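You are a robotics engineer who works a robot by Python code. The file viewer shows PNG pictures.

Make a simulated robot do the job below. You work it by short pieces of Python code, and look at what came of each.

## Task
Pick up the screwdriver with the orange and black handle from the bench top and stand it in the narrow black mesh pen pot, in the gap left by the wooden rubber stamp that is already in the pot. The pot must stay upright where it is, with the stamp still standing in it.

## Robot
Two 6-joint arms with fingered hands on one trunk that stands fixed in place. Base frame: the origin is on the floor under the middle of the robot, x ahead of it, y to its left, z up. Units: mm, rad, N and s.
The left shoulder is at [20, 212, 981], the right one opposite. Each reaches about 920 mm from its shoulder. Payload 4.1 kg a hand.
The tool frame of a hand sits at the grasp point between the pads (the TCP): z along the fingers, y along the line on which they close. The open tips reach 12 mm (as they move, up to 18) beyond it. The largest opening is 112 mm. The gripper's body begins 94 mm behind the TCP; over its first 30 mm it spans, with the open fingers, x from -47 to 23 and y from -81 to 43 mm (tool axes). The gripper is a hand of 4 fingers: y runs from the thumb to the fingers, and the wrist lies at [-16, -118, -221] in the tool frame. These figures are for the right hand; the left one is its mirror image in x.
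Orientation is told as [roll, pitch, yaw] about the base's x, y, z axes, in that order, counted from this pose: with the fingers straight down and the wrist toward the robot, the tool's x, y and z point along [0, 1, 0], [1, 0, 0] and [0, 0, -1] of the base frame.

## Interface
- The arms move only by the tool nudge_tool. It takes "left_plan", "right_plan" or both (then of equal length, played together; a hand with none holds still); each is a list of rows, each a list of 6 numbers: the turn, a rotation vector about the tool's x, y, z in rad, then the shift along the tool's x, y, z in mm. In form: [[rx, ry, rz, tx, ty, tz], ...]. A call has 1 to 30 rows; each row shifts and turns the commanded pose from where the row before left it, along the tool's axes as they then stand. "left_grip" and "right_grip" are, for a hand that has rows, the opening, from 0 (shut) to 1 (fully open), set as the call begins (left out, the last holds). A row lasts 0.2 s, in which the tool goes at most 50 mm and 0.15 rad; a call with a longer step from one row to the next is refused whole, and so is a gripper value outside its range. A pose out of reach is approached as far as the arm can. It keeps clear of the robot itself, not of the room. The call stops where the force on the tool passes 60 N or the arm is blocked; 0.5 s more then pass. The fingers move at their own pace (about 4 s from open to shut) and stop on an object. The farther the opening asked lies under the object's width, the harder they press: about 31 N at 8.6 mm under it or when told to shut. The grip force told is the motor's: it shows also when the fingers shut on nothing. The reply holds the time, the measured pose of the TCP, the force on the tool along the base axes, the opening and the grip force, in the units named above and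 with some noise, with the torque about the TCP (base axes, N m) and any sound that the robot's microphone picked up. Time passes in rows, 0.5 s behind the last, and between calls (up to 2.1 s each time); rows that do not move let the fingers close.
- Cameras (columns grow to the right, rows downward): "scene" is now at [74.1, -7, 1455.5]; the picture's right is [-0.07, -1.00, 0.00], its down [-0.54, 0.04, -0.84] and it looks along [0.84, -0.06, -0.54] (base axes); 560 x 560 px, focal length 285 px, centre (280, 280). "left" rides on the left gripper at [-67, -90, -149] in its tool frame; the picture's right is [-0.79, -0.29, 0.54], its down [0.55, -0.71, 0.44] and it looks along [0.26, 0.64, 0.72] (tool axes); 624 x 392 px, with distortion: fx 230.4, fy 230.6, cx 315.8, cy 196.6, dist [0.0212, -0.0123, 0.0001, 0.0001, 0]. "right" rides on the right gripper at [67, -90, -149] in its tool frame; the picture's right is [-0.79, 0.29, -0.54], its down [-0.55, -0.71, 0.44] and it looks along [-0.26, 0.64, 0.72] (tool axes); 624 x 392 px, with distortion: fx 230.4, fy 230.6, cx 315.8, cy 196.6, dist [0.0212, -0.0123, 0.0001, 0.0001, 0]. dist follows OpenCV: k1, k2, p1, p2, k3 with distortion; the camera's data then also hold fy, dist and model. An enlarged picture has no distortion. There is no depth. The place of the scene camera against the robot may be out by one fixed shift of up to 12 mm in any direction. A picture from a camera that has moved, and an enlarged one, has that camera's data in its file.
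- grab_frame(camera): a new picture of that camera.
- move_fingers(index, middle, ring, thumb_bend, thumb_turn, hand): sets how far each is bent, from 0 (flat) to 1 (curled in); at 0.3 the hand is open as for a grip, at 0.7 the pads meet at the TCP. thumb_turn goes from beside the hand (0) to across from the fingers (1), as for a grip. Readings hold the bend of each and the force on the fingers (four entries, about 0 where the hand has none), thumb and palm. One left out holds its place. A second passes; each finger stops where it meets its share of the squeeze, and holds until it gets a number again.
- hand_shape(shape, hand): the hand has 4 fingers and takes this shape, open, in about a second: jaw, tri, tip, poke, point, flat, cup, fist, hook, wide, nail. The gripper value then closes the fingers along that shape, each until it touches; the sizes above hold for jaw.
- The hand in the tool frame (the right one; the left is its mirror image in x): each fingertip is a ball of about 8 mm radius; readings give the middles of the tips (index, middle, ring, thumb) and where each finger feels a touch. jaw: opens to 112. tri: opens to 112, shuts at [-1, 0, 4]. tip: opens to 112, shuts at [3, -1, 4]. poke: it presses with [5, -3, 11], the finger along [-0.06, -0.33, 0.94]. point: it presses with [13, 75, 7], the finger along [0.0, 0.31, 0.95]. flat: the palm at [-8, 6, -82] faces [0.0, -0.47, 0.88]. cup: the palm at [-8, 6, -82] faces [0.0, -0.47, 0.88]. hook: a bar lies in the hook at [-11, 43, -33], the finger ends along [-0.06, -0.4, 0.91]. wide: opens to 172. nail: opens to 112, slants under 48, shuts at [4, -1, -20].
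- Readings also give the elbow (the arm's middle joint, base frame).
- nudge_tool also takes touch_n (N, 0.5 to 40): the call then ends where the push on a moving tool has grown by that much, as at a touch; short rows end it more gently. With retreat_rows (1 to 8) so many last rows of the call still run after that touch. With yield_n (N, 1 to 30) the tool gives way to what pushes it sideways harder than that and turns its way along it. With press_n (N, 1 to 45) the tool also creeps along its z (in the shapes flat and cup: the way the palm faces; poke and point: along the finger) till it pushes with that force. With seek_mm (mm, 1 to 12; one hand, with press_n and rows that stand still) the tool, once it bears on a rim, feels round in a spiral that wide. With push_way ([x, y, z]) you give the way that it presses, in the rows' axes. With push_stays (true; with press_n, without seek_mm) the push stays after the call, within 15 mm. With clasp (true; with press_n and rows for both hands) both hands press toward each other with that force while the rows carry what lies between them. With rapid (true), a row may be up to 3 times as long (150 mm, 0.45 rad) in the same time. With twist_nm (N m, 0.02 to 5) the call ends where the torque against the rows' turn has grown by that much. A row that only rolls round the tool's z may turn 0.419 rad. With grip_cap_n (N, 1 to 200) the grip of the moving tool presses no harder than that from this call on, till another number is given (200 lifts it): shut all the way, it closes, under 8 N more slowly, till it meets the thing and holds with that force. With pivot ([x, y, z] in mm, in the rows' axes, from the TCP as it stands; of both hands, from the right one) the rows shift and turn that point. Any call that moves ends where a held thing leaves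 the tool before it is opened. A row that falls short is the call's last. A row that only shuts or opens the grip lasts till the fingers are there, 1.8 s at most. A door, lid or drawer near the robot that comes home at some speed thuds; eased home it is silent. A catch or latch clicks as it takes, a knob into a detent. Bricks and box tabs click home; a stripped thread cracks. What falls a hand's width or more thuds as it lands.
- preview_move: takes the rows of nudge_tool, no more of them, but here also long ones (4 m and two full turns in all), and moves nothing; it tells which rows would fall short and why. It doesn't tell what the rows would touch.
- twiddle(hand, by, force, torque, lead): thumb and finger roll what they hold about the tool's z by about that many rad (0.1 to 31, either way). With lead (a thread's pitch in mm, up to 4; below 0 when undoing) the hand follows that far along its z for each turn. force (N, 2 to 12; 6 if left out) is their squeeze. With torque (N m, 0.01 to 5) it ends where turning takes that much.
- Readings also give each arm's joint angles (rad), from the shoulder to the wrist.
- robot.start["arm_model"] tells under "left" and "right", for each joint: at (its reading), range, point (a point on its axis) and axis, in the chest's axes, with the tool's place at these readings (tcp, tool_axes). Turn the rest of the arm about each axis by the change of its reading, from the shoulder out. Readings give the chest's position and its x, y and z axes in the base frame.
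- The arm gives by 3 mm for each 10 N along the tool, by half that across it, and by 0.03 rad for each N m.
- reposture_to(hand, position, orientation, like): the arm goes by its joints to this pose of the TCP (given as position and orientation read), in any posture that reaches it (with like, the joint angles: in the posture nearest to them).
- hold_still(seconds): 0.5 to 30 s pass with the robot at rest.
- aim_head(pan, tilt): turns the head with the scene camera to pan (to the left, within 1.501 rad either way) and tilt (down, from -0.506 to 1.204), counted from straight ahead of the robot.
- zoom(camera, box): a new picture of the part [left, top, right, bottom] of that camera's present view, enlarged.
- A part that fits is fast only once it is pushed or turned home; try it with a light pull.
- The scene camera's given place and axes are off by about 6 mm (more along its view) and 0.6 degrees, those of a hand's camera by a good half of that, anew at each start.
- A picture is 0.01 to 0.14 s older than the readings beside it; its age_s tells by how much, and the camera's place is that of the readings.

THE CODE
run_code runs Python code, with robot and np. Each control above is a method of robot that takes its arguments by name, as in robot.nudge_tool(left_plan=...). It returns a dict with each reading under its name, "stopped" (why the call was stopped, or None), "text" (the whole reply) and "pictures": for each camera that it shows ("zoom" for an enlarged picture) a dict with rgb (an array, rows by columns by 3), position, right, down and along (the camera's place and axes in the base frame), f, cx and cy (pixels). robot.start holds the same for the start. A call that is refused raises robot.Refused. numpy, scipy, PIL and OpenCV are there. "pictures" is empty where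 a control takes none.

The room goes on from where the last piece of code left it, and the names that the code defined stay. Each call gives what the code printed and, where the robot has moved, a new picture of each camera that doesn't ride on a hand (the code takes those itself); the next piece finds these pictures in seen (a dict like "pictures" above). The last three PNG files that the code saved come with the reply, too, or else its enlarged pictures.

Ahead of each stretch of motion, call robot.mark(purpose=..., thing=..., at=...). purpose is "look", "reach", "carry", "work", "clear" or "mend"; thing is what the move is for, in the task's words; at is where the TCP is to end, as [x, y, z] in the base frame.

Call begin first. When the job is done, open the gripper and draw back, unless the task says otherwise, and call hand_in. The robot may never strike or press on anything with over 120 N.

Request:
begin()

```text
The code runs in /workdir/runs/start0.
time: 0.0
left_position: [432.6, 167.3, 1222.4]
left_orientation: [-0.001, 0.0, -0.001]
left_wrist_force: [0.4, 1.7, 0.7]
left_torque: [-0.02, 0.03, 0.02]
left_gripper_width: 111.7
left_grip_force: 0.0
left_shape: jaw
left_bend: [0.3, 0.3, 0.3, 0.3, 0.97]
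left_finger forces: [0.0, 0.1, 0.0, 0.0, 0.0, 0.0]
left_fingertips: [[-12.2, 63.2, 4.3], [10.9, 64.4, 4.3], [34.1, 64.0, -0.6], [0.1, -63.7, 1.9]]
left_joint angles: [-0.703, 0.061, 0.0, 1.574, -0.686, 1.234, 0.73]
left_elbow: [66.7, 301.6, 1341.3]
right_position: [346.1, -185.3, 1256.3]
right_orientation: [-0.001, 0.001, -0.001]
right_wrist_force: [1.1, 0.7, 0.9]
right_torque: [-0.03, 0.04, -0.03]
right_gripper_width: 111.9
right_grip_force: 0.0
right_shape: jaw
right_bend: [0.3, 0.3, 0.3, 0.3, 0.97]
right_finger forces: [0.1, 0.0, 0.1, 0.1, 0.0, 0.1]
right_fingertips: [[11.9, 62.7, 3.8], [-10.4, 64.4, 3.8], [-33.5, 64.7, 0.2], [0.8, -63.8, 1.6]]
right_joint angles: [-0.888, -0.113, 0.0, 1.635, -0.7, 1.44, 0.801]
right_elbow: [16.9, -342.1, 1329.2]
chest position: [0.6, -0.4, 980.7]
chest axes: [[1.0, 0.0, 0.0], [0.0, 1.0, 0.0], [0.0, 0.0, 1.0]]
head pan, tilt: [-0.068, 0.569]
at 0 s; pictures: scene
```

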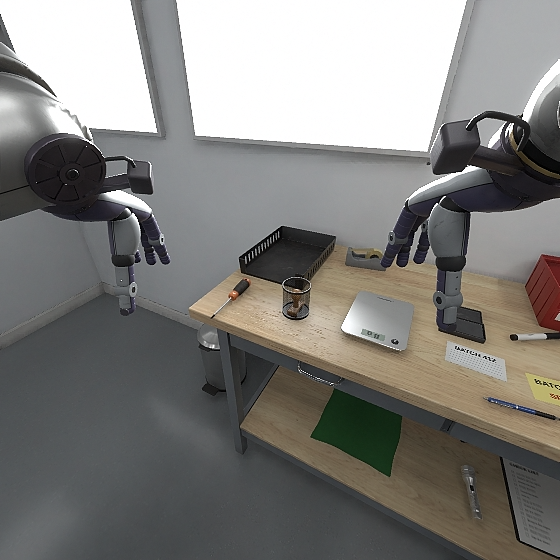

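```python
import json
from PIL import Image
print(robot.start.keys())
for k,v in robot.start.items():
    if k!='pictures' and k!='text': print(k,v)
p=robot.start['pictures']['scene']
print({k:v for k,v in p.items() if k!='rgb'})
z1=robot.zoom(camera='scene',box=[190,240,330,380]); 
def sv(p,name):
    Image.fromarray(np.asarray(p['rgb']).astype(np.uint8)).save(name)
    print(name,np.asarray(p['rgb']).shape,{k:v for k,v in p.items() if k!='rgb'})
sv(z1['pictures']['zoom'],'a.png')
L0=robot.grab_frame(camera='left')['pictures']['left']; sv(L0,'b.png')
R0=robot.grab_frame(camera='right')['pictures']['right']; sv(R0,'c.png')
```

```text
dict_keys(['stopped', 'text', 'time', 'left_position', 'left_orientation', 'left_wrist_force', 'left_torque', 'left_gripper_width', 'left_grip_force', 'left_shape', 'left_bend', 'left_finger forces', 'left_fingertips', 'left_joint angles', 'left_elbow', 'right_position', 'right_orientation', 'right_wrist_force', 'right_torque', 'right_gripper_width', 'right_grip_force', 'right_shape', 'right_bend', 'right_finger forces', 'right_fingertips', 'right_joint angles', 'right_elbow', 'chest position', 'chest axes', 'head pan, tilt', 'pictures', 'arm_model'])
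stopped None
time 0.0
left_position [432.6, 167.3, 1222.4]
left_orientation [-0.001, 0.0, -0.001]
left_wrist_force [0.4, 1.7, 0.7]
left_torque [-0.02, 0.03, 0.02]
left_gripper_width 111.7
left_grip_force 0.0
left_shape jaw
left_bend [0.3, 0.3, 0.3, 0.3, 0.97]
left_finger forces [0.0, 0.1, 0.0, 0.0, 0.0, 0.0]
left_fingertips [[-12.2, 63.2, 4.3], [10.9, 64.4, 4.3], [34.1, 64.0, -0.6], [0.1, -63.7, 1.9]]
left_joint angles [-0.703, 0.061, 0.0, 1.574, -0.686, 1.234, 0.73]
left_elbow [66.7, 301.6, 1341.3]
right_position [346.1, -185.3, 1256.3]
right_orientation [-0.001, 0.001, -0.001]
right_wrist_force [1.1, 0.7, 0.9]
right_torque [-0.03, 0.04, -0.03]
right_gripper_width 111.9
right_grip_force 0.0
right_shape jaw
right_bend [0.3, 0.3, 0.3, 0.3, 0.97]
right_finger forces [0.1, 0.0, 0.1, 0.1, 0.0, 0.1]
right_fingertips [[11.9, 62.7, 3.8], [-10.4, 64.4, 3.8], [-33.5, 64.7, 0.2], [0.8, -63.8, 1.6]]
right_joint angles [-0.888, -0.113, 0.0, 1.635, -0.7, 1.44, 0.801]
right_elbow [16.9, -342.1, 1329.2]
chest position [0.6, -0.4, 980.7]
chest axes [[1.0, 0.0, 0.0], [0.0, 1.0, 0.0], [0.0, 0.0, 1.0]]
head pan, tilt [-0.068, 0.569]
arm_model {'left': {'at': [-0.70302, 0.06178, 0.0, 1.57499, -0.68626, 1.23342, 0.72885], 'range': [[-2.25147, 2.25147], [-1.46608, 2.05949], [0.0, 0.0], [0.03491, 2.56563], [-2.86234, 2.86234], [-2.00713, 2.00713], [-3.00197, 3.00197]], 'point': [[20.0, 156.6, -151.4], [20.0, 211.9, 0.0], [25.3, 246.0, 106.2], [65.2, 302.6, 360.0], [135.4, 257.1, 408.9], [314.1, 183.7, 464.4], [356.2, 183.7, 408.5]], 'axis': [[0.0, 0.3429, 0.9394], [0.6465, 0.7167, -0.2616], [0.0, 0.0, 0.0], [0.6465, 0.7167, -0.2616], [-0.7613, 0.6286, -0.1592], [0.532, 0.7459, 0.4008], [-0.6018, 0.0, 0.7987]], 'slides': [False, False, False, False, False, False, False], 'tcp': [432.3, 167.2, 243.0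], 'tool_axes': [[0.0001, 1.0, 0.0001], [1.0, -0.0001, -0.0001], [-0.0001, 0.0001, -1.0]]}, 'right': {'at': [-0.8889, -0.1131, 0.0, 1.63485, -0.70023, 1.44059, 0.80041], 'range': [[-2.25147, 2.25147], [-1.46608, 2.05949], [0.0, 0.0], [0.03491, 2.56563], [-2.86234, 2.86234], [-2.00713, 2.00713], [-3.00197, 3.00197]], 'point': [[20.0, -156.6, -151.4], [20.0, -211.9, 0.0], [12.1, -259.2, 100.9], [16.3, -344.4, 349.7], [71.7, -294.2, 411.3], [227.8, -201.9, 497.8], [269.9, -201.8, 441.9]], 'axis': [[0.0, 0.3429, -0.9394], [-0.7764, 0.592, 0.2161], [0.0, 0.0, 0.0], [-0.7764, 0.592, 0.2161], [0.6295, 0.7117, 0.3118], [-0.5739, 0.6964, -0.4309], [0.6012, 0.001, -0.7991]], 'slides': [False, False, False, False, False, False, False], 'tcp': [345.8, -185.2, 276.4], 'tool_axes': [[-0.0006, 1.0, 0.0008], [1.0, 0.0006, -0.0008], [-0.0008, 0.0008, -1.0]]}}
{'position': array([  74.1,   -7. , 1455.5]), 'right': array([-0.0676, -0.9977,  0.    ]), 'down': array([-0.5381,  0.0364, -0.8421]), 'along': array([ 0.8401, -0.0569, -0.5394]), 'f': 285.0, 'cx': 280.0, 'cy': 280.0, 'age_s': 0.028}
a.png (560, 560, 3) {'position': array([  74.1,   -7. , 1455.5]), 'right': array([-0.0676, -0.9977,  0.    ]), 'down': array([-0.5381,  0.0364, -0.8421]), 'along': array([ 0.8401, -0.0569, -0.5394]), 'f': 1140.1, 'cx': 360.0, 'cy': 160.0, 'age_s': 0.028}
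b.png (392, 624, 3) {'position': array([ 342.7,  100.5, 1372.6]), 'right': array([-0.2859, -0.7919, -0.5395]), 'down': array([-0.7112,  0.5527, -0.4343]), 'along': array([ 0.6422,  0.2596, -0.7213]), 'f': 230.4, 'cx': 315.8, 'cy': 196.6, 'fy': 230.6, 'dist': array([ 0.0212, -0.0123,  0.0001,  0.0001,  0.    ]), 'model': 'radial', 'age_s': 0.031}
c.png (392, 624, 3) {'position': array([ 253.7, -118.5, 1405. ]), 'right': array([ 0.2894, -0.7926,  0.5366]), 'down': array([-0.7098, -0.5538, -0.4353]), 'along': array([ 0.6423, -0.2549, -0.7229]), 'f': 230.4, 'cx': 315.8, 'cy': 196.6, 'fy': 230.6, 'dist': array([ 0.0212, -0.0123,  0.0001,  0.0001,  0.    ]), 'model': 'radial', 'age_s': 0.039}
at 0 s; pictures: a.png, b.png, c.png
```

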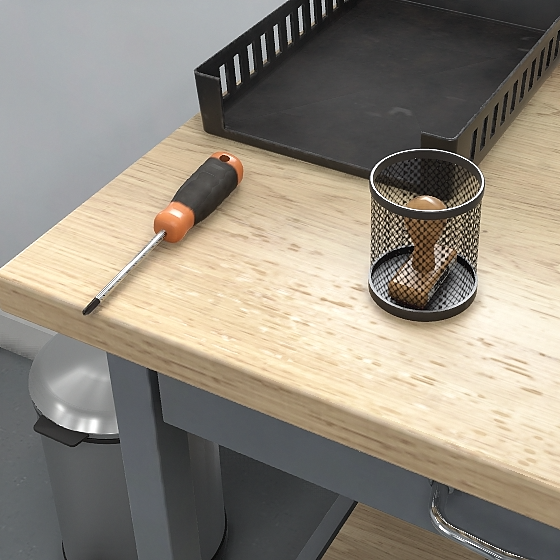

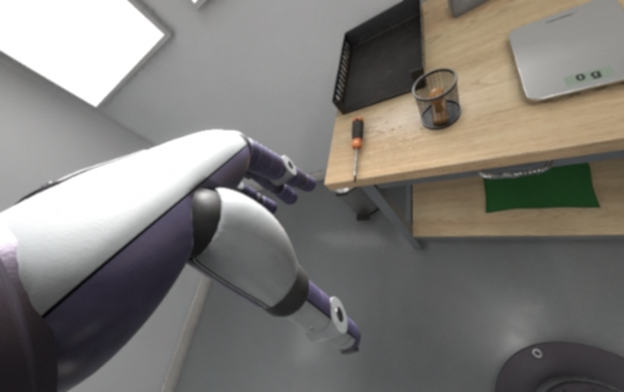

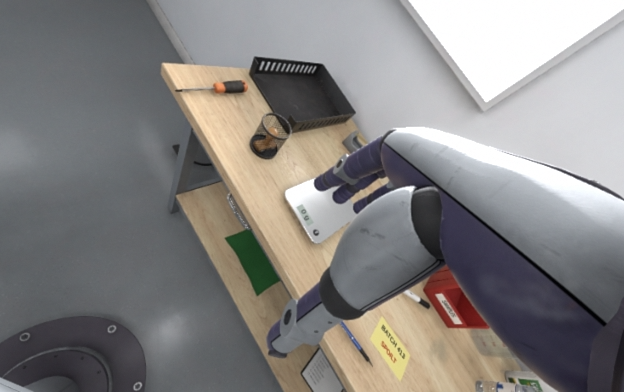

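```python
def zm(cam,box):
    return robot.zoom(camera=cam,box=box)['pictures']['zoom']
Sp=zm('scene',[268,270,324,326]); sv(Sp,'a.png')
Lp=zm('left',[398,60,476,138]); sv(Lp,'b.png')
Rp=zm('right',[238,102,304,168]); sv(Rp,'c.png')
```

```text
a.png (560, 560, 3) {'position': array([  74.1,   -7. , 1455.5]), 'right': array([-0.0676, -0.9977,  0.    ]), 'down': array([-0.5381,  0.0364, -0.8421]), 'along': array([ 0.8401, -0.0569, -0.5394]), 'f': 2850.2, 'cx': 120.0, 'cy': 100.0, 'age_s': 0.028}
b.png (388, 624, 3) {'position': array([ 342.7,  100.5, 1372.6]), 'right': array([-0.2859, -0.7919, -0.5395]), 'down': array([-0.7112,  0.5527, -0.4343]), 'along': array([ 0.6422,  0.2596, -0.7213]), 'f': 1155.9, 'cx': -291.3, 'cy': 679.9, 'age_s': 0.031}
c.png (388, 624, 3) {'position': array([ 253.7, -118.5, 1405. ]), 'right': array([ 0.2894, -0.7926,  0.5366]), 'down': array([-0.7098, -0.5538, -0.4353]), 'along': array([ 0.6423, -0.2549, -0.7229]), 'f': 1361.3, 'cx': 575.8, 'cy': 556.8, 'age_s': 0.039}
at 0 s; pictures: a.png, b.png, c.png
```

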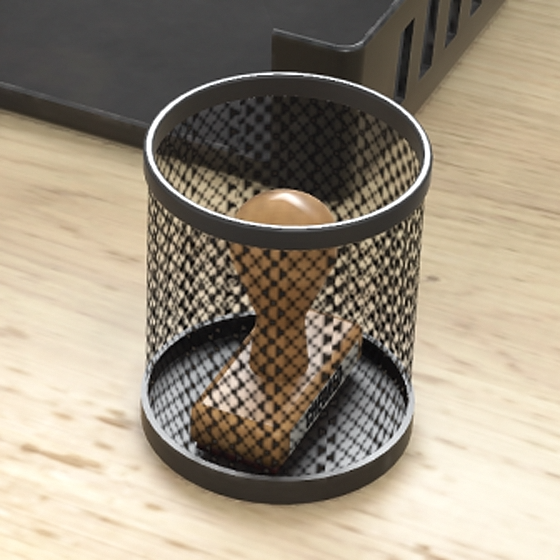

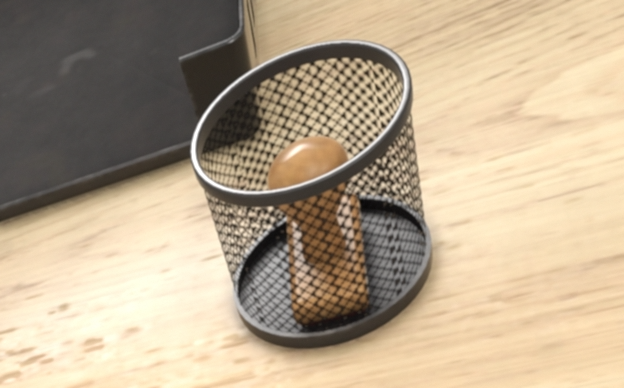

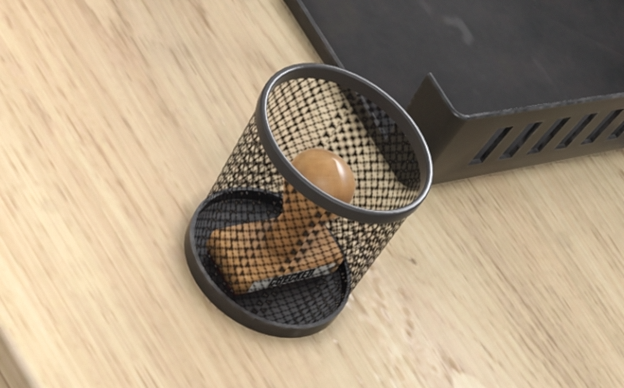

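```python
Ss=zm('scene',[202,270,258,326]); sv(Ss,'a.png')
Ls=zm('left',[318,110,396,188]); sv(Ls,'b.png')
Rs=zm('right',[168,46,256,134]); sv(Rs,'c.png')
```

```text
a.png (560, 560, 3) {'position': array([  74.1,   -7. , 1455.5]), 'right': array([-0.0676, -0.9977,  0.    ]), 'down': array([-0.5381,  0.0364, -0.8421]), 'along': array([ 0.8401, -0.0569, -0.5394]), 'f': 2850.2, 'cx': 780.0, 'cy': 100.0, 'age_s': 0.028}
b.png (388, 624, 3) {'position': array([ 342.7,  100.5, 1372.6]), 'right': array([-0.2859, -0.7919, -0.5395]), 'down': array([-0.7112,  0.5527, -0.4343]), 'along': array([ 0.6422,  0.2596, -0.7213]), 'f': 1150.9, 'cx': 106.7, 'cy': 431.0, 'age_s': 0.031}
c.png (388, 624, 3) {'position': array([ 253.7, -118.5, 1405. ]), 'right': array([ 0.2894, -0.7926,  0.5366]), 'down': array([-0.7098, -0.5538, -0.4353]), 'along': array([ 0.6423, -0.2549, -0.7229]), 'f': 1024.9, 'cx': 770.5, 'cy': 664.6, 'age_s': 0.039}
at 0 s; pictures: a.png, b.png, c.png
```

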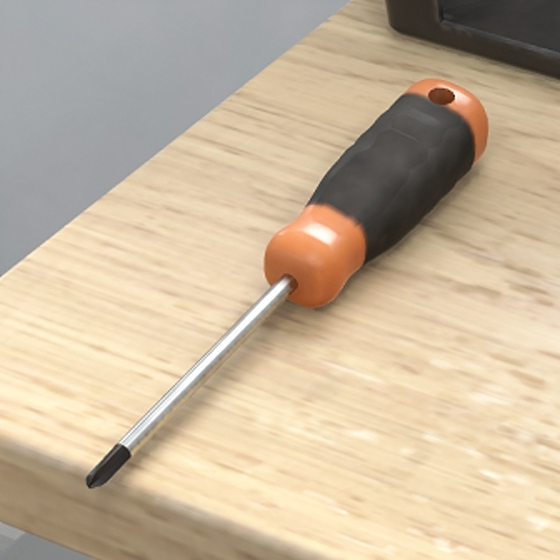

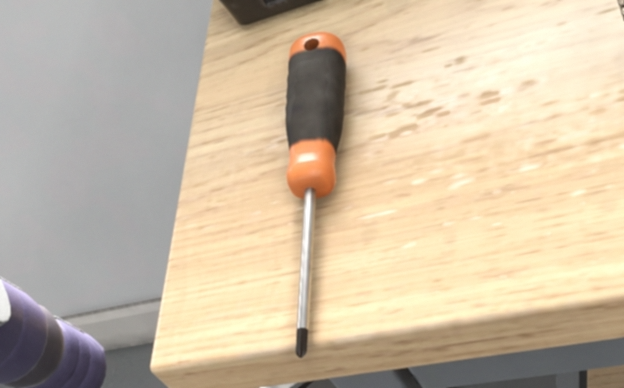

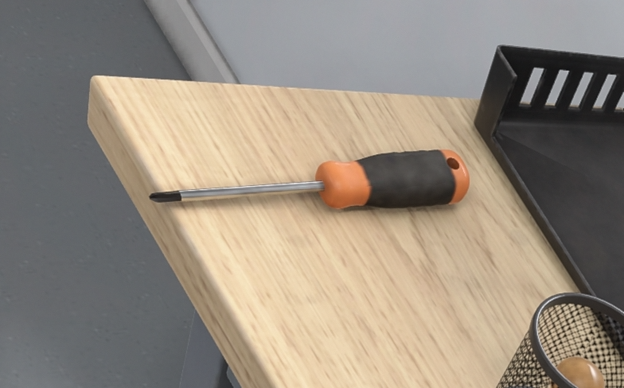

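```python
np.set_printoptions(precision=3,suppress=True,linewidth=150)
import cv2
def ray(p,u,v):
    if 'dist' in p and p['dist'] is not None:
        K=np.array([[p['f'],0,p['cx']],[0,p.get('fy',p['f']),p['cy']],[0,0,1]])
        x,y=cv2.undistortPoints(np.array([[[u,v]]],float),K,np.array(p['dist']))[0,0]
    else:
        x=(u-p['cx'])/p['f']; y=(v-p['cy'])/p['f']
    d=np.array(p['along'])+x*np.array(p['right'])+y*np.array(p['down'])
    return np.array(p['position'],float),d/np.linalg.norm(d)
def proj(p,X):
    d=np.atleast_2d(X)-p['position']
    z=d@p['along']; x=d@p['right']/z; y=d@p['down']/z
    if 'dist' in p and p['dist'] is not None:
        k=p['dist']; r2=x*x+y*y; s=1+k[0]*r2+k[1]*r2*r2
        x,y=x*s,y*s
    return np.stack([p['cx']+p['f']*x,p['cy']+p.get('fy',p['f'])*y],-1)
def tri(obs):
    A=np.zeros((3,3));b=np.zeros(3);rs=[]
    for p,u,v in obs:
        o,d=ray(p,u,v);M=np.eye(3)-np.outer(d,d);A+=M;b+=M@o;rs.append((o,M))
    X=np.linalg.solve(A,b)
    return X,np.array([np.linalg.norm(M@(X-o)) for o,M in rs])
def onz(p,u,v,z):
    o,d=ray(p,u,v);return o+d*(z-o[2])/d[2]
F={'tip':[(Ss,89,486),(Ls,300.5,357),(Rs,149,197)],
'black':[(Ss,125,449),(Ls,302,329),(Rs,181,196)],
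'neck':[(Ss,290,282),(Ls,310,190),(Rs,323,186)],
'hole':[(Ss,441,96),(Ls,311.5,44),(Rs,453.5,163.5)],
'traycorner':[(Sp,273,30),(Lp,180,58),(Rp,430,72)],
'rimc':[(Sp,288,150),(Lp,302,119),(Rp,345,139)],
'knob':[(Sp,286,229),(Lp,309,175),(Rp,321,181)],
}
for k,o in F.items():
    print(k,*tri(o),'| LR',*tri(o[1:]),'| SL',tri(o[:2])[0])
print('corner',tri([(Ls,152,369),(Rs,93,77)]))
```

```text
tip [699.6   148.566 931.662] [4.031 3.53  4.093] | LR [705.136 152.762 923.931] [2.845 2.845] | SL [711.741 150.236 922.23 ]
black [714.527 140.629 931.528] [4.472 3.606 4.116] | LR [721.151 145.157 922.43 ] [2.586 2.586] | SL [725.389 141.95  923.733]
neck [787.342  99.622 935.086] [4.909 3.53  3.796] | LR [793.452 103.286 927.801] [2.282 2.282] | SL [804.395 100.333 923.054]
hole [859.32   55.131 954.283] [5.689 3.596 3.704] | LR [865.321  58.36  947.797] [1.858 1.858] | SL [882.822  54.427 939.526]
traycorner [ 845.601 -102.563  980.679] [6.598 3.199 4.21 ] | LR [ 847.139 -100.01   977.537] [1.641 1.641] | SL [ 868.76  -109.567  966.691]
rimc [ 725.544  -92.245 1014.06 ] [6.926 3.51  4.379] | LR [ 727.653  -89.897 1009.668] [1.691 1.691] | SL [ 741.259  -97.773 1003.973]
knob [729.434 -92.68  983.443] [7.806 4.301 4.35 ] | LR [732.931 -90.426 976.951] [1.302 1.302] | SL [743.851 -97.642 973.731]
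corner (array([759.51 , 225.358, 920.656]), array([2.822, 2.822]))
at 0 s; pictures: none, as the robot has not moved
```

```python
S2=zm('scene',[335,280,425,370]); sv(S2,'a.png')
L2=zm('left',[470,0,624,130]); sv(L2,'b.png')
R2=zm('right',[265,160,365,260]); sv(R2,'c.png')
```

```text
a.png (560, 560, 3) {'position': array([  74.1,   -7. , 1455.5]), 'right': array([-0.068, -0.998,  0.   ]), 'down': array([-0.538,  0.036, -0.842]), 'along': array([ 0.84 , -0.057, -0.539]), 'f': 1773.5, 'cx': -342.2, 'cy': 0.0, 'age_s': 0.028}
b.png (388, 624, 3) {'position': array([ 342.7,  100.5, 1372.6]), 'right': array([-0.286, -0.792, -0.539]), 'down': array([-0.711,  0.553, -0.434]), 'along': array([ 0.642,  0.26 , -0.721]), 'f': 653.7, 'cx': -317.1, 'cy': 575.6, 'age_s': 0.031}
c.png (388, 624, 3) {'position': array([ 253.7, -118.5, 1405. ]), 'right': array([ 0.289, -0.793,  0.537]), 'down': array([-0.71 , -0.554, -0.435]), 'along': array([ 0.642, -0.255, -0.723]), 'f': 897.1, 'cx': 315.0, 'cy': 142.2, 'age_s': 0.039}
at 0 s; pictures: a.png, b.png, c.png
```

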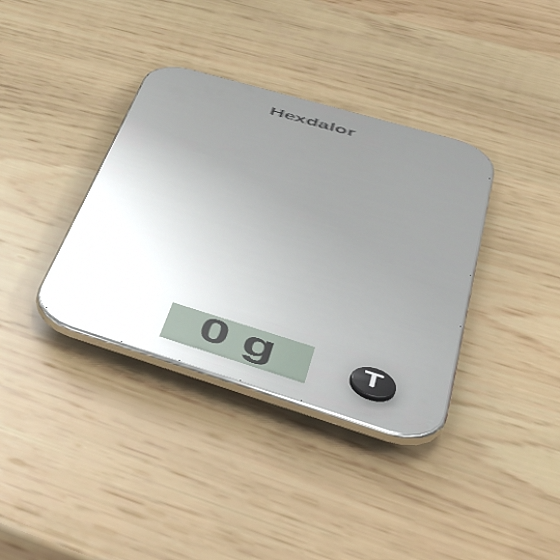

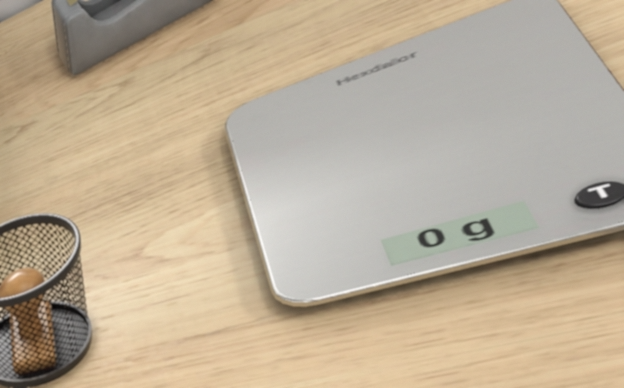

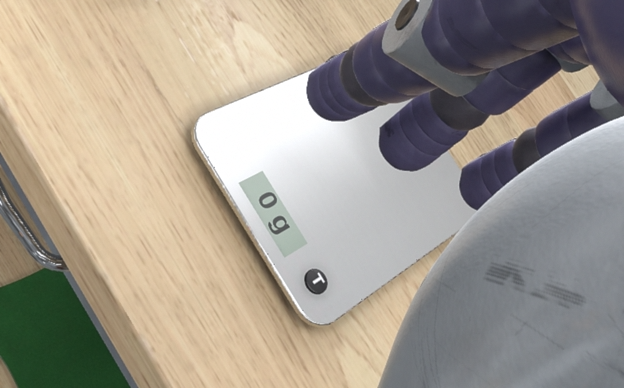

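```python
S3=zm('scene',[0,120,210,330]); sv(S3,'a.png')
S4=zm('scene',[330,100,560,340]); sv(S4,'b.png')
S5=zm('scene',[180,210,460,490]); sv(S5,'c.png')
```

```text
a.png (560, 560, 3) {'position': array([  74.1,   -7. , 1455.5]), 'right': array([-0.068, -0.998,  0.   ]), 'down': array([-0.538,  0.036, -0.842]), 'along': array([ 0.84 , -0.057, -0.539]), 'f': 760.1, 'cx': 746.7, 'cy': 426.7, 'age_s': 0.028}
b.png (560, 560, 3) {'position': array([  74.1,   -7. , 1455.5]), 'right': array([-0.068, -0.998,  0.   ]), 'down': array([-0.538,  0.036, -0.842]), 'along': array([ 0.84 , -0.057, -0.539]), 'f': 665.1, 'cx': -93.3, 'cy': 420.0, 'age_s': 0.028}
c.png (560, 560, 3) {'position': array([  74.1,   -7. , 1455.5]), 'right': array([-0.068, -0.998,  0.   ]), 'down': array([-0.538,  0.036, -0.842]), 'along': array([ 0.84 , -0.057, -0.539]), 'f': 570.0, 'cx': 200.0, 'cy': 140.0, 'age_s': 0.028}
at 0 s; pictures: a.png, b.png, c.png
```

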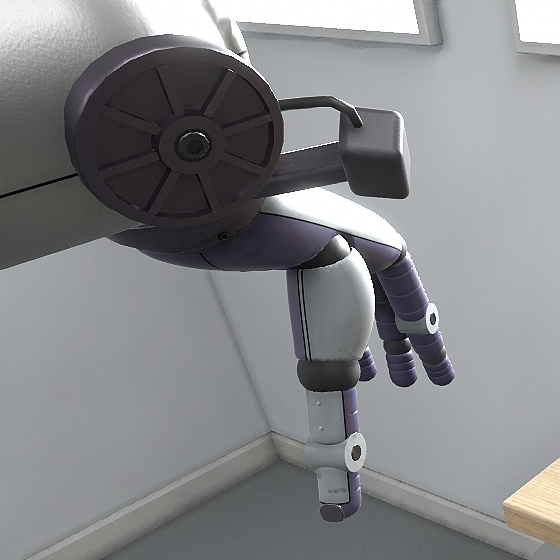

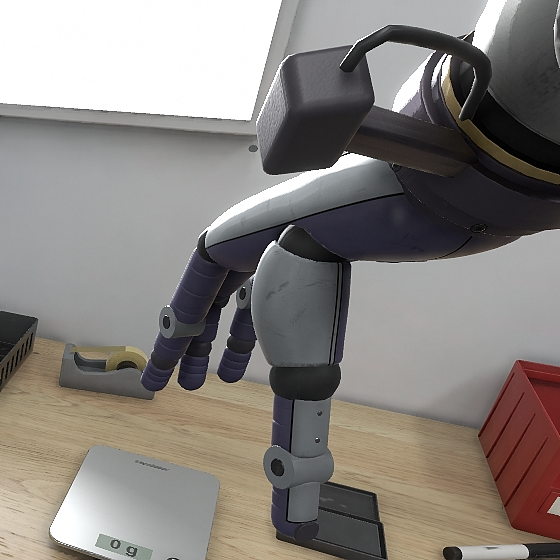

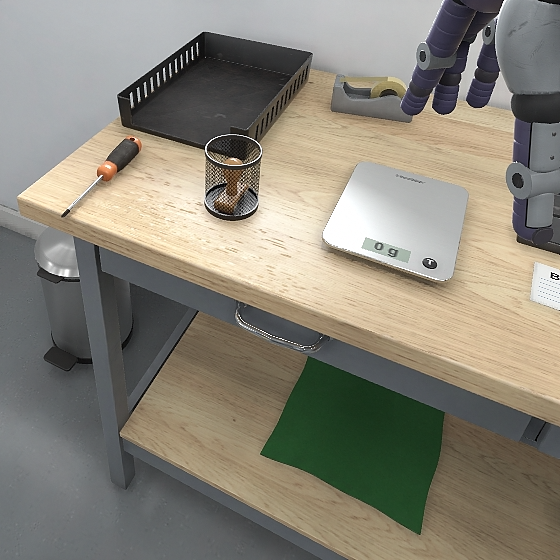

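```python
from scipy.spatial.transform import Rotation as Rot
from scipy.optimize import least_squares
R0m=np.array([[0,1,0],[1,0,0],[0,0,-1]],float).T
def Rof(o): return Rot.from_euler('xyz',o).as_matrix()@R0m
st=robot.start
def tips(r,h): return np.array(r[h+'_position'])+np.array(r[h+'_fingertips'])@Rof(r[h+'_orientation']).T
print(proj(S3,tips(st,'left')));print(proj(S4,tips(st,'right')));print(proj(R2,tips(st,'right')));print(proj(L0,tips(st,'left')));print(proj(R0,tips(st,'right')))
L3=zm('left',[225,125,345,225]); sv(L3,'a.png'); print(proj(L3,tips(st,'left')))
L4=zm('left',[470,150,610,230]); sv(L4,'b.png')
R4=zm('right',[205,215,305,305]); sv(R4,'c.png')
```

```text
[[441.164 392.786]
 [403.805 393.092]
 [363.165 387.822]
 [342.163 521.817]]
[[145.115 394.811]
 [180.083 392.118]
 [218.408 385.41 ]
 [276.248 534.636]]
[[341.373  89.161]
 [411.275 134.077]
 [487.76  176.402]
 [189.727 651.415]]
[[312.089 184.609]
 [293.59  196.865]
 [273.108 207.735]
 [350.495 332.715]]
[[322.574 182.965]
 [340.532 194.512]
 [360.205 205.399]
 [283.439 328.254]]
a.png (388, 624, 3) {'position': array([ 342.7,  100.5, 1372.6]), 'right': array([-0.286, -0.792, -0.539]), 'down': array([-0.711,  0.553, -0.434]), 'along': array([ 0.642,  0.26 , -0.721]), 'f': 897.1, 'cx': 431.3, 'cy': 277.9, 'age_s': 0.031}
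[[416.852 231.255]
 [344.837 278.931]
 [265.197 321.185]
 [565.569 804.205]]
b.png (388, 624, 3) {'position': array([ 342.7,  100.5, 1372.6]), 'right': array([-0.286, -0.792, -0.539]), 'down': array([-0.711,  0.553, -0.434]), 'along': array([ 0.642,  0.26 , -0.721]), 'f': 1021.8, 'cx': -678.9, 'cy': 223.6, 'age_s': 0.031}
c.png (388, 624, 3) {'position': array([ 253.7, -118.5, 1405. ]), 'right': array([ 0.289, -0.793,  0.537]), 'down': array([-0.71 , -0.554, -0.435]), 'along': array([ 0.642, -0.255, -0.723]), 'f': 998.8, 'cx': 574.3, 'cy': -79.3, 'age_s': 0.039}
at 0 s; pictures: a.png, b.png, c.png
```

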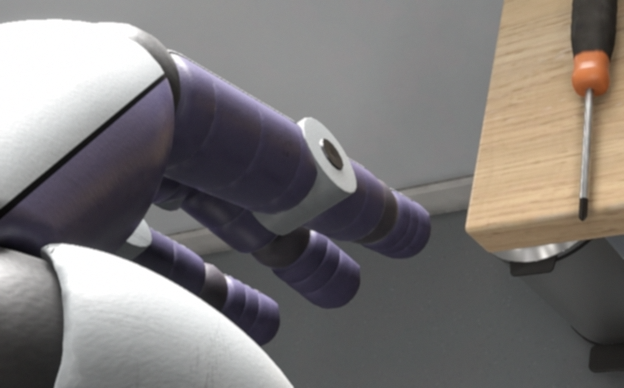

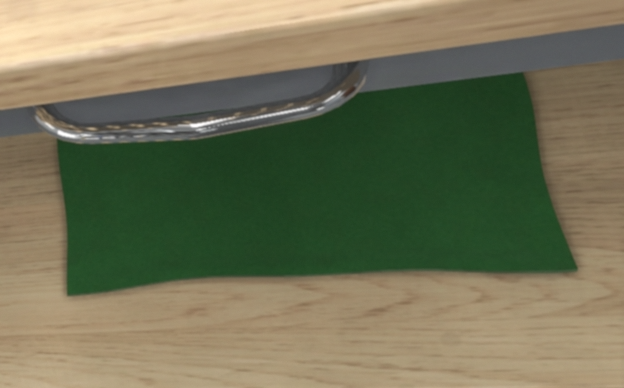

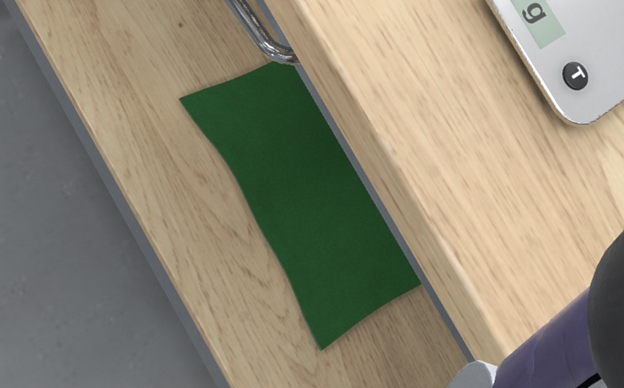

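```python
F.update({
'd1':[(S2,173,302),(L2,381,239),(R2,238.5,182)],
'd2':[(S2,314,347),(L2,526,203),(R2,283,257)],
'd3':[(S2,305,383),(L2,540,227),(R2,307,244)],
'd4':[(S2,159,335),(L2,391,266),(R2,238.5,182)],
'T':[(S2,374,379),(L2,601,190),(R2,316,280)],
'c1':[(S5,260,454),(L4,68,295),(R4,179,98)],
'c2':[(S5,421,535),(L4,578,269),(R4,321,350)],
})
F['d1']=[(S2,173,302),(L2,381,239),(R2,263,171)]
F['d2']=[(S2,314,347),(L2,526,203),(R2,307,244)]
F['d3']=[(S2,305,383),(L2,540,227),(R2,283,257)]
F['d4']=[(S2,159,335),(L2,391,266),(R2,238.5,182)]
def cid(p):
    return int(np.argmin([np.linalg.norm(p['position']-q['position']) for q in (Sp,Lp,Rp)]))
def adj(p,c):
    q=dict(p);Rm=Rot.from_rotvec(c[3:]).as_matrix();q['position']=p['position']+c[:3]
    for k in('right','down','along'): q[k]=Rm@p[k]
    return q
tl=tips(st,'left');tr=tips(st,'right')
known=[(S3,441,374,tl[0]),(S3,402,375,tl[1]),(S3,364,369,tl[2]),(S4,155,379,tr[0]),(S4,192,377,tr[1]),(S4,231,370,tr[2]),
(R2,337,93,tr[0]),(R2,410,141,tr[1]),(R2,487,183,tr[2]),(L3,404,230,tl[0]),(L3,333,281,tl[1]),(L3,254,319,tl[2])]
keys=[k for k in F if k not in('rimc','knob')]
def res(x):
    C=x.reshape(3,6);r=[]
    for k in keys:
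        o=[(adj(p,C[cid(p)]),u,v) for p,u,v in F[k]]
        X,_=tri(o)
        for p,u,v in o: r+=list((proj(p,X)[0]-[u,v])/p['f']/0.001)
    for p,u,v,X in known:
        q=adj(p,C[cid(p)]);d=(X-q['position'])@q['along']
        r+=list((proj(q,X)[0]-[u,v])/p['f']*d/2.0)
    r+=list(C[0,:3]/8)+list(C[0,3:]/0.007)
    for i in(1,2): r+=list(C[i,:3]/2.5)+list(C[i,3:]/0.004)
    return np.array(r)
s=least_squares(res,np.zeros(18),x_scale=np.tile([1,1,1,.001,.001,.001],3));C=s.x.reshape(3,6);print(C,s.cost)
A=lambda p:adj(p,C[cid(p)])
P={}
for k,o in F.items():
    P[k],e=tri([(A(p),u,v) for p,u,v in o]);print(k,P[k],e)
# rim
rim={0:(Sp,[(146,152),(431,160),(285,73),(290,229),(200,211),(380,210),(200,91),(380,96)]),
1:(Lp,[(194,155),(410,90),(350,43),(255,194),(330,175),(260,68),(390,128)]),
2:(Rp,[(263,105),(430,175),(312,66),(385,213),(320,193),(390,103),(285,160)])}
def fitc(obs,x0):
    def r(x): return [np.linalg.norm(onz(A(p),u,v,x[2])[:2]-x[:2])-x[3] for p,l in obs.values() for u,v in l]
    s=least_squares(r,x0);return s.x,np.abs(s.fun).max()
print('rim',fitc(rim,[728,-90,1010,38]))
bot={0:(Sp,[(275,504),(200,489),(350,488),(160,461),(395,458)]),1:(Lp,[(300,348),(360,335),(260,337),(410,300)]),2:(Rp,[(290,337),(230,316),(195,278),(325,326)])}
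print('bot',fitc(bot,[728,-90,920,38]))
```

```text
[[  0.252   1.381 -13.853  -0.001  -0.005   0.005]
 [ -1.395  -2.202  -0.458  -0.001   0.003   0.   ]
 [  3.754  -0.033  -1.933  -0.004   0.     -0.003]] 17.578874862898495
tip [709.234 150.719 917.255] [0.461 0.443 0.364]
black [724.381 142.617 917.229] [0.334 0.256 0.187]
neck [797.884 100.752 921.672] [0.088 0.058 0.06 ]
hole [869.733  55.442 942.415] [0.245 0.266 0.177]
traycorner [ 848.041 -103.322  975.021] [0.143 0.216 0.259]
rimc [ 727.061  -92.949 1008.848] [0.402 0.377 0.073]
knob [731.158 -93.455 978.018] [1.564 1.603 0.206]
d1 [ 630.79  -261.891  927.036] [0.398 0.141 0.278]
d2 [ 598.16  -310.694  928.346] [0.523 0.941 0.736]
d3 [ 579.062 -298.963  928.365] [0.384 0.282 0.385]
d4 [ 610.52  -249.192  927.485] [0.12  0.417 0.343]
T [ 577.259 -326.295  930.524] [0.295 0.762 0.718]
c1 [ 700.437 -167.601  286.314] [0.226 0.312 0.389]
c2 [ 538.387 -436.661  283.695] [0.403 0.123 0.454]
rim (array([ 732.516,  -93.75 , 1005.859,   38.793]), np.float64(1.79624349571354))
bot (array([735.005, -93.319, 909.004,  39.296]), np.float64(1.064431717723842))
at 0 s; pictures: none, as the robot has not moved
```

```python
ZT=910
print('edge',[onz(A(S5),u,v,ZT)[:2] for u,v in[(18,197),(200,274),(400,352),(555,413),(118,118)]])
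print('tray',[onz(A(S5),u,v,ZT)[:2] for u,v in[(122,126),(204,147)]], tri([(A(S5),117.5,94),(A(Rs),497,46)]))
print('scale',[onz(A(S5),u,v,928)[:2] for u,v in[(322,240),(357,160),(470,188),(452,282)]])
for n,o in {'fl':[(Sp,192,411),(Lp,293,297),(Rp,209,234)],'fr':[(Sp,289,436),(Lp,366,281),(Rp,232,272)],'br':[(Sp,361,327),(Rp,341,245)]}.items():
    print(n,tri([(A(p),u,v) for p,u,v in o]),[onz(A(p),u,v,934)[:2] for p,u,v in o])
# handle profile
a3=P['neck']-P['tip'];a3/=np.linalg.norm(a3);print(a3)
def axd(p,u,v,o0,a):
    o,d=ray(A(p),u,v);n=np.cross(a,d);n/=np.linalg.norm(n)
    t=np.linalg.lstsq(np.c_[a,-d,n],o-o0,rcond=None)[0];return round(t[0],1),round(t[2],1)
for p,l in[(Rs,[(333,161),(337,209),(356,161),(364,206),(395,152),(400,209),(440,150),(448,205),(470,178)]),(Ls,[(287,178),(335,180),(290,148),(336,150),(286,115),(343,115),(289,60),(347,60)]),(Ss,[(264,262),(335,298),(308,205),(365,264),(345,151),(420,220),(403,95),(476,166)])]:
    print([axd(p,u,v,P['tip'],a3) for u,v in l])
AM=st['arm_model'];CH=np.array(st['chest position'])
def fk(h,q,full=False):
    m=AM[h];Rm=np.eye(3);t=np.zeros(3);pts=[];axs=[]
    for i in range(7):
        p=np.array(m['point'][i]);a=np.array(m['axis'][i])
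        pts.append(Rm@p+t+CH);axs.append(Rm@a)
        if i==2: continue
        a=a/np.linalg.norm(a);th=q[i]-m['at'][i]
        K=np.array([[0,-a[2],a[1]],[a[2],0,-a[0]],[-a[1],a[0],0]]);Ri=np.eye(3)+np.sin(th)*K+(1-np.cos(th))*K@K
        t=t+Rm@(p-Ri@p);Rm=Rm@Ri
    pos=Rm@np.array(m['tcp'])+t+CH;Rt=Rm@np.array(m['tool_axes']).T
    return (pos,Rt,np.array(pts),np.array(axs)) if full else (pos,Rt)
def rv(Rm): return cv2.Rodrigues(Rm)[0][:,0]
def ik(h,pos,Rt,q0,n=60):
    q=np.array(q0,float);lim=np.array(AM[h]['range'])
    for _ in range(n):
        p,Rm,pts,axs=fk(h,q,True)
        e=np.r_[pos-p,200*rv(Rt@Rm.T)]
        if np.linalg.norm(e)<0.2:break
        J=np.r_[np.cross(axs,p-pts).T,200*axs.T]
        dq=np.linalg.solve(J.T@J+100*np.eye(7),J.T@e);dq*=min(1,0.4/np.abs(dq).max())
        q=np.clip(q+dq,lim[:,0],lim[:,1])
    return q,np.linalg.norm(e)
qL=np.array(st['left_joint angles']);qR=np.array(st['right_joint angles'])
for e in(0.035,0.1,0.2,0.3,0.5,0.8,1.57):
    q=qL.copy();q[3]=e;_,_,pts,_=fk('left',q,True);d=[]
    for r in(-2.8,-2,-1,0,1,2,2.8):
        q[4]=r;_,_,pts,_=fk('left',q,True);d.append(np.linalg.norm(pts[5]-pts[1]))
    print(e,np.round(d))
```

```text
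edge [array([768.777, 224.935]), array([594.213, -38.532]), array([ 464.071, -250.491]), array([ 384.658, -378.571]), array([997.372,  88.673])]
tray [array([967.909,  79.741]), array([889.128, -63.856])] (array([949.736,  80.575, 983.46 ]), array([1.4, 1.4]))
scale [array([ 627.637, -201.835]), array([ 808.556, -303.001]), array([ 725.678, -449.027]), array([ 544.581, -340.677])]
fl (array([713.6  , -66.899, 931.212]), array([1.282, 4.399, 3.131])) [array([708.133, -66.133]), array([716.762, -68.191]), array([706.775, -66.54 ])]
fr (array([691.384, -88.119, 940.177]), array([4.166, 3.287, 3.499])) [array([695.305, -92.364]), array([700.699, -91.599]), array([695.86 , -84.343])]
br (array([ 749.382, -118.046,  933.18 ]), array([2.948, 2.948])) [array([ 744.505, -119.325]), array([ 751.866, -116.204])]
[ 0.87  -0.491  0.043]
[(np.float64(111.9), np.float64(13.6)), (np.float64(107.5), np.float64(-13.4)), (np.float64(127.2), np.float64(13.0)), (np.float64(126.1), np.float64(-13.0)), (np.float64(155.4), np.float64(17.1)), (np.float64(150.9), np.float64(-16.5)), (np.float64(188.9), np.float64(17.1)), (np.float64(187.4), np.float64(-16.5)), (np.float64(208.7), np.float64(-0.9))]
[(np.float64(109.3), np.float64(12.6)), (np.float64(108.5), np.float64(-13.0)), (np.float64(129.3), np.float64(12.0)), (np.float64(128.3), np.float64(-12.8)), (np.float64(151.7), np.float64(15.4)), (np.float64(152.0), np.float64(-15.8)), (np.float64(190.9), np.float64(15.8)), (np.float64(190.8), np.float64(-16.7))]
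[(np.float64(100.2), np.float64(10.0)), (np.float64(109.3), np.float64(-13.5)), (np.float64(128.5), np.float64(13.0)), (np.float64(127.5), np.float64(-12.8)), (np.float64(155.1), np.float64(17.1)), (np.float64(156.4), np.float64(-15.7)), (np.float64(190.2), np.float64(17.1)), (np.float64(190.4), np.float64(-16.7))]
0.035 [658. 658. 658. 657. 656. 656. 657.]
0.1 [660. 662. 662. 659. 656. 656. 658.]
0.2 [662. 667. 666. 660. 654. 654. 658.]
0.3 [663. 669. 669. 660. 651. 650. 656.]
0.5 [660. 670. 669. 654. 639. 638. 648.]
0.8 [643. 658. 657. 634. 610. 608. 625.]
1.57 [537. 564. 561. 521. 478. 474. 504.]
at 0 s; pictures: none, as the robot has not moved
```

```python
ZT=909
TIP=np.array([709.2,150.7,917.5]);ax=np.array([0.870,-0.491,0.048]);ax/=np.linalg.norm(ax)
yh=np.cross([0,0,1],ax);yh/=np.linalg.norm(yh)
def graspR(phi,psi,sg=1,skew=0):
    y=sg*yh;z=-np.cross(ax,yh);x=np.cross(y,z);Rm=np.c_[x,y,z]
    Rm=Rot.from_rotvec(-yh*np.radians(phi)).as_matrix()@Rm
    Rm=Rot.from_rotvec(np.array([0,0,1.])*np.radians(skew)).as_matrix()@Rm
    return Rot.from_rotvec(ax*np.radians(psi)).as_matrix()@Rm
WR={'left':np.array([16.5,-118,-221.4]),'right':np.array([-16.5,-118,-221.4])};SH={'left':CH+[20,211.9,0],'right':CH+[20,-211.9,0]}
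print(graspR(30,20))
for h in('left','right'):
  for sg in(1,-1):
    for s_ in(125,150):
        print(h,sg,s_)
        for psi in(-15,0,10,20,30,45,60):
            print('  psi',psi,[int(np.linalg.norm(TIP+ax*s_+graspR(phi,psi,sg)@WR[h]-SH[h])) for phi in(0,10,20,30,35,40,45,50,60,70)])
```

```text
[[-0.65   0.448  0.615]
 [ 0.563  0.826 -0.007]
 [-0.511  0.342 -0.789]]
left 1 125
  psi -15 [783, 746, 709, 672, 655, 639, 623, 609, 585, 568]
  psi 0 [763, 726, 689, 654, 637, 622, 608, 595, 575, 563]
  psi 10 [753, 715, 678, 644, 628, 613, 600, 589, 571, 562]
  psi 20 [744, 706, 670, 636, 621, 608, 595, 585, 570, 564]
  psi 30 [738, 701, 665, 632, 618, 605, 593, 584, 571, 567]
  psi 45 [735, 698, 663, 631, 618, 605, 595, 587, 577, 576]
  psi 60 [740, 702, 668, 637, 624, 613, 603, 596, 587, 588]
left 1 150
  psi -15 [807, 769, 732, 696, 678, 662, 647, 633, 609, 592]
  psi 0 [788, 750, 713, 678, 661, 646, 632, 619, 599, 587]
  psi 10 [777, 739, 702, 668, 652, 638, 625, 613, 595, 586]
  psi 20 [769, 731, 694, 661, 646, 632, 620, 609, 594, 587]
  psi 30 [763, 725, 689, 657, 642, 629, 618, 608, 595, 591]
  psi 45 [760, 723, 687, 656, 642, 630, 620, 611, 601, 599]
  psi 60 [764, 727, 692, 662, 649, 637, 628, 620, 611, 611]
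left -1 125
  psi -15 [897, 864, 830, 797, 781, 766, 751, 737, 712, 693]
  psi 0 [876, 842, 808, 776, 760, 745, 731, 718, 696, 680]
  psi 10 [861, 826, 792, 760, 745, 730, 717, 705, 684, 670]
  psi 20 [845, 810, 776, 744, 729, 715, 702, 690, 671, 659]
  psi 30 [830, 795, 760, 728, 713, 699, 686, 675, 658, 647]
  psi 45 [809, 773, 737, 705, 690, 676, 664, 653, 637, 629]
  psi 60 [791, 754, 718, 685, 670, 656, 644, 633, 618, 611]
left -1 150
  psi -15 [918, 885, 851, 818, 802, 786, 771, 757, 733, 713]
  psi 0 [898, 864, 830, 797, 781, 766, 752, 739, 717, 701]
  psi 10 [883, 849, 814, 782, 766, 752, 738, 726, 705, 691]
  psi 20 [868, 833, 799, 766, 751, 736, 723, 712, 692, 680]
  psi 30 [853, 818, 783, 750, 735, 721, 708, 697, 679, 669]
  psi 45 [833, 796, 761, 728, 713, 699, 687, 676, 660, 651]
  psi 60 [815, 778, 742, 709, 694, 680, 668, 657, 641, 634]
right 1 125
  psi -15 [834, 808, 782, 754, 741, 728, 715, 702, 679, 659]
  psi 0 [787, 760, 733, 707, 695, 684, 673, 663, 647, 635]
  psi 10 [758, 730, 703, 679, 668, 658, 649, 641, 629, 623]
  psi 20 [734, 705, 678, 655, 645, 636, 629, 623, 616, 616]
  psi 30 [714, 684, 658, 636, 627, 620, 614, 610, 608, 613]
  psi 45 [696, 665, 639, 620, 612, 607, 604, 602, 606, 618]
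  psi 60 [693, 663, 638, 620, 614, 610, 609, 609, 617, 634]
right 1 150
  psi -15 [851, 825, 797, 769, 756, 742, 729, 716, 693, 673]
  psi 0 [805, 777, 749, 723, 711, 699, 688, 678, 661, 649]
  psi 10 [777, 748, 721, 696, 684, 674, 664, 656, 644, 637]
  psi 20 [753, 723, 696, 672, 662, 652, 645, 639, 631, 630]
  psi 30 [734, 703, 676, 654, 644, 637, 630, 626, 623, 627]
  psi 45 [716, 685, 658, 638, 630, 624, 620, 619, 621, 632]
  psi 60 [714, 683, 657, 638, 632, 627, 625, 625, 632, 647]
right -1 125
  psi -15 [984, 962, 940, 918, 908, 898, 889, 880, 864, 852]
  psi 0 [944, 923, 902, 883, 875, 867, 860, 854, 845, 840]
  psi 10 [915, 893, 873, 856, 849, 843, 838, 833, 828, 828]
  psi 20 [883, 861, 842, 827, 821, 816, 813, 810, 810, 814]
  psi 30 [849, 828, 810, 796, 792, 788, 786, 786, 789, 798]
  psi 45 [799, 777, 760, 749, 746, 744, 744, 746, 755, 770]
  psi 60 [752, 729, 712, 703, 701, 701, 703, 707, 720, 740]
right -1 150
  psi -15 [997, 975, 952, 930, 919, 909, 900, 890, 874, 862]
  psi 0 [959, 936, 915, 896, 887, 879, 871, 865, 855, 850]
  psi 10 [929, 907, 887, 869, 861, 855, 849, 845, 839, 838]
  psi 20 [898, 875, 856, 840, 834, 829, 825, 822, 821, 824]
  psi 30 [865, 843, 824, 810, 805, 801, 798, 797, 800, 808]
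  psi 45 [816, 793, 775, 763, 759, 757, 757, 759, 767, 781]
  psi 60 [770, 746, 728, 718, 715, 715, 716, 720, 732, 751]
at 0 s; pictures: none, as the robot has not moved
```

```python
from PIL import ImageDraw
def over(p,segs,name,raw=False):
    im=Image.fromarray(np.asarray(p['rgb']).astype(np.uint8));d=ImageDraw.Draw(im);q=p if raw else A(p)
    for X,c in segs:
        uv=proj(q,np.array(X))
        if len(uv)==1: d.ellipse([uv[0,0]-2,uv[0,1]-2,uv[0,0]+2,uv[0,1]+2],outline=c)
        else: d.line([tuple(x) for x in uv],fill=c)
    im.save(name)
def circ(c,a,r):
    a=np.array(a,float);a/=np.linalg.norm(a);u=np.cross(a,[.3,.5,.81]);u/=np.linalg.norm(u);v=np.cross(a,u);t=np.linspace(0,2*np.pi,60)[:,None]
    return np.array(c)+r*(np.cos(t)*u+np.sin(t)*v)
segs=[]
for h,q in(('left',qL),('right',qR)):
    _,_,pts,axs=fk(h,q,True)
    segs+=[(circ(pts[6],axs[6],35),'red'),(circ(pts[5],axs[5],35),'lime'),([pts[5]-40*axs[5],pts[5]+40*axs[5]],'cyan')]
over(S3,segs[:3],'a.png');over(S4,segs[3:],'b.png')
POT=np.array([733,-93.5]);su=np.array([0.876,-0.482,0]);sn=np.array([0.482,0.876,0])
def allik(h,pos,Rt):
    sols=[];rng=np.random.default_rng(0);lim=np.array(AM[h]['range'])
    for i in range(40):
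        q,e=ik(h,pos,Rt,rng.uniform(lim[:,0],lim[:,1]),150)
        if e<0.5 and not any(np.abs(q-s).max()<0.05 for s in sols): sols.append(q)
    return sols
for phi,psi,s_ in[(30,8,140),(32,8,145),(35,8,150)]:
    Rg=graspR(phi,psi);pg=TIP+ax*s_-Rg[:,2]*7
    print('grasp',phi,psi,s_,pg)
    for q in allik('left',pg,Rg): print('   ',q,fk('left',q,True)[2][3])
def placeR(Rg,up,az):
    at=Rg.T@ax; w=-WR['left'];w=w-at*(w@at);w/=np.linalg.norm(w)
    up=np.array(up,float)/np.linalg.norm(up);f=np.array([np.cos(np.radians(az)),np.sin(np.radians(az)),0]);f=f-up*(f@up);f/=np.linalg.norm(f)
    return np.c_[up,f,np.cross(up,f)]@np.c_[at,w,np.cross(at,w)].T
Rg=graspR(32,8)
for az in(-45,-32,-15):
  for dz in(0,115):
    Rp_=placeR(Rg,[0,0,1],az);pp=np.r_[POT,912+145+dz]+22*sn-Rp_[:,2]*7
    print('place',az,dz)
    for q in allik('left',pp,Rp_): print('   ',q,fk('left',q,True)[2][3])
```

```text
grasp 30 8 140 [827.272  83.095 930.047]
    [-0.346  1.234  0.     0.847 -1.41   0.904  2.287] [ 362.357  126.327 1106.437]
grasp 32 8 145 [831.454  80.755 930.153]
    [-0.338  1.227  0.     0.876 -1.456  0.874  2.35 ] [ 362.768  129.786 1107.607]
    [-0.277  1.402  0.     0.084  2.12  -1.028 -1.537] [ 379.366  124.757 1040.887]
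grasp 35 8 150 [835.559  78.471 930.178]
    [-0.324  1.208  0.     0.94  -1.544  0.831  2.468] [ 362.757  137.392 1112.223]
    [-0.277  1.318  0.     0.291  2.041 -0.925 -1.372] [ 375.977  136.345 1069.692]
place -45 0
    [-0.271  1.22   0.     1.313 -0.48  -1.239  1.919] [ 369.435  152.881 1102.102]
    [-0.093  1.246  0.     1.02   2.42   1.086 -0.95 ] [ 383.335  208.63  1071.646]
place -45 115
    [-0.337  1.034  0.     1.308 -0.451 -1.049  1.971] [ 340.078  160.994 1168.438]
    [-0.162  1.059  0.     1.02   2.407  0.909 -0.854] [ 358.48   211.42  1140.998]
place -32 0
    [-0.36   1.207  0.     1.364 -0.173 -1.284  1.695] [ 358.305  126.065 1116.784]
    [-0.145  1.219  0.     1.22   2.74   1.194 -1.278] [ 378.72   194.867 1087.145]
place -32 115
    [-0.426  1.015  0.     1.351 -0.116 -1.075  1.683] [ 325.975  138.207 1183.772]
    [-0.213  1.025  0.     1.23   2.776  1.005 -1.251] [ 349.939  200.381 1157.538]
place -15 0
    [-0.472  1.244  0.     1.296  0.196 -1.349  1.438] [ 345.014   85.309 1117.433]
place -15 115
    [-0.532  1.049  0.     1.279  0.272 -1.153  1.346] [ 314.232  101.855 1184.721]
at 0 s; pictures: a.png, b.png
```

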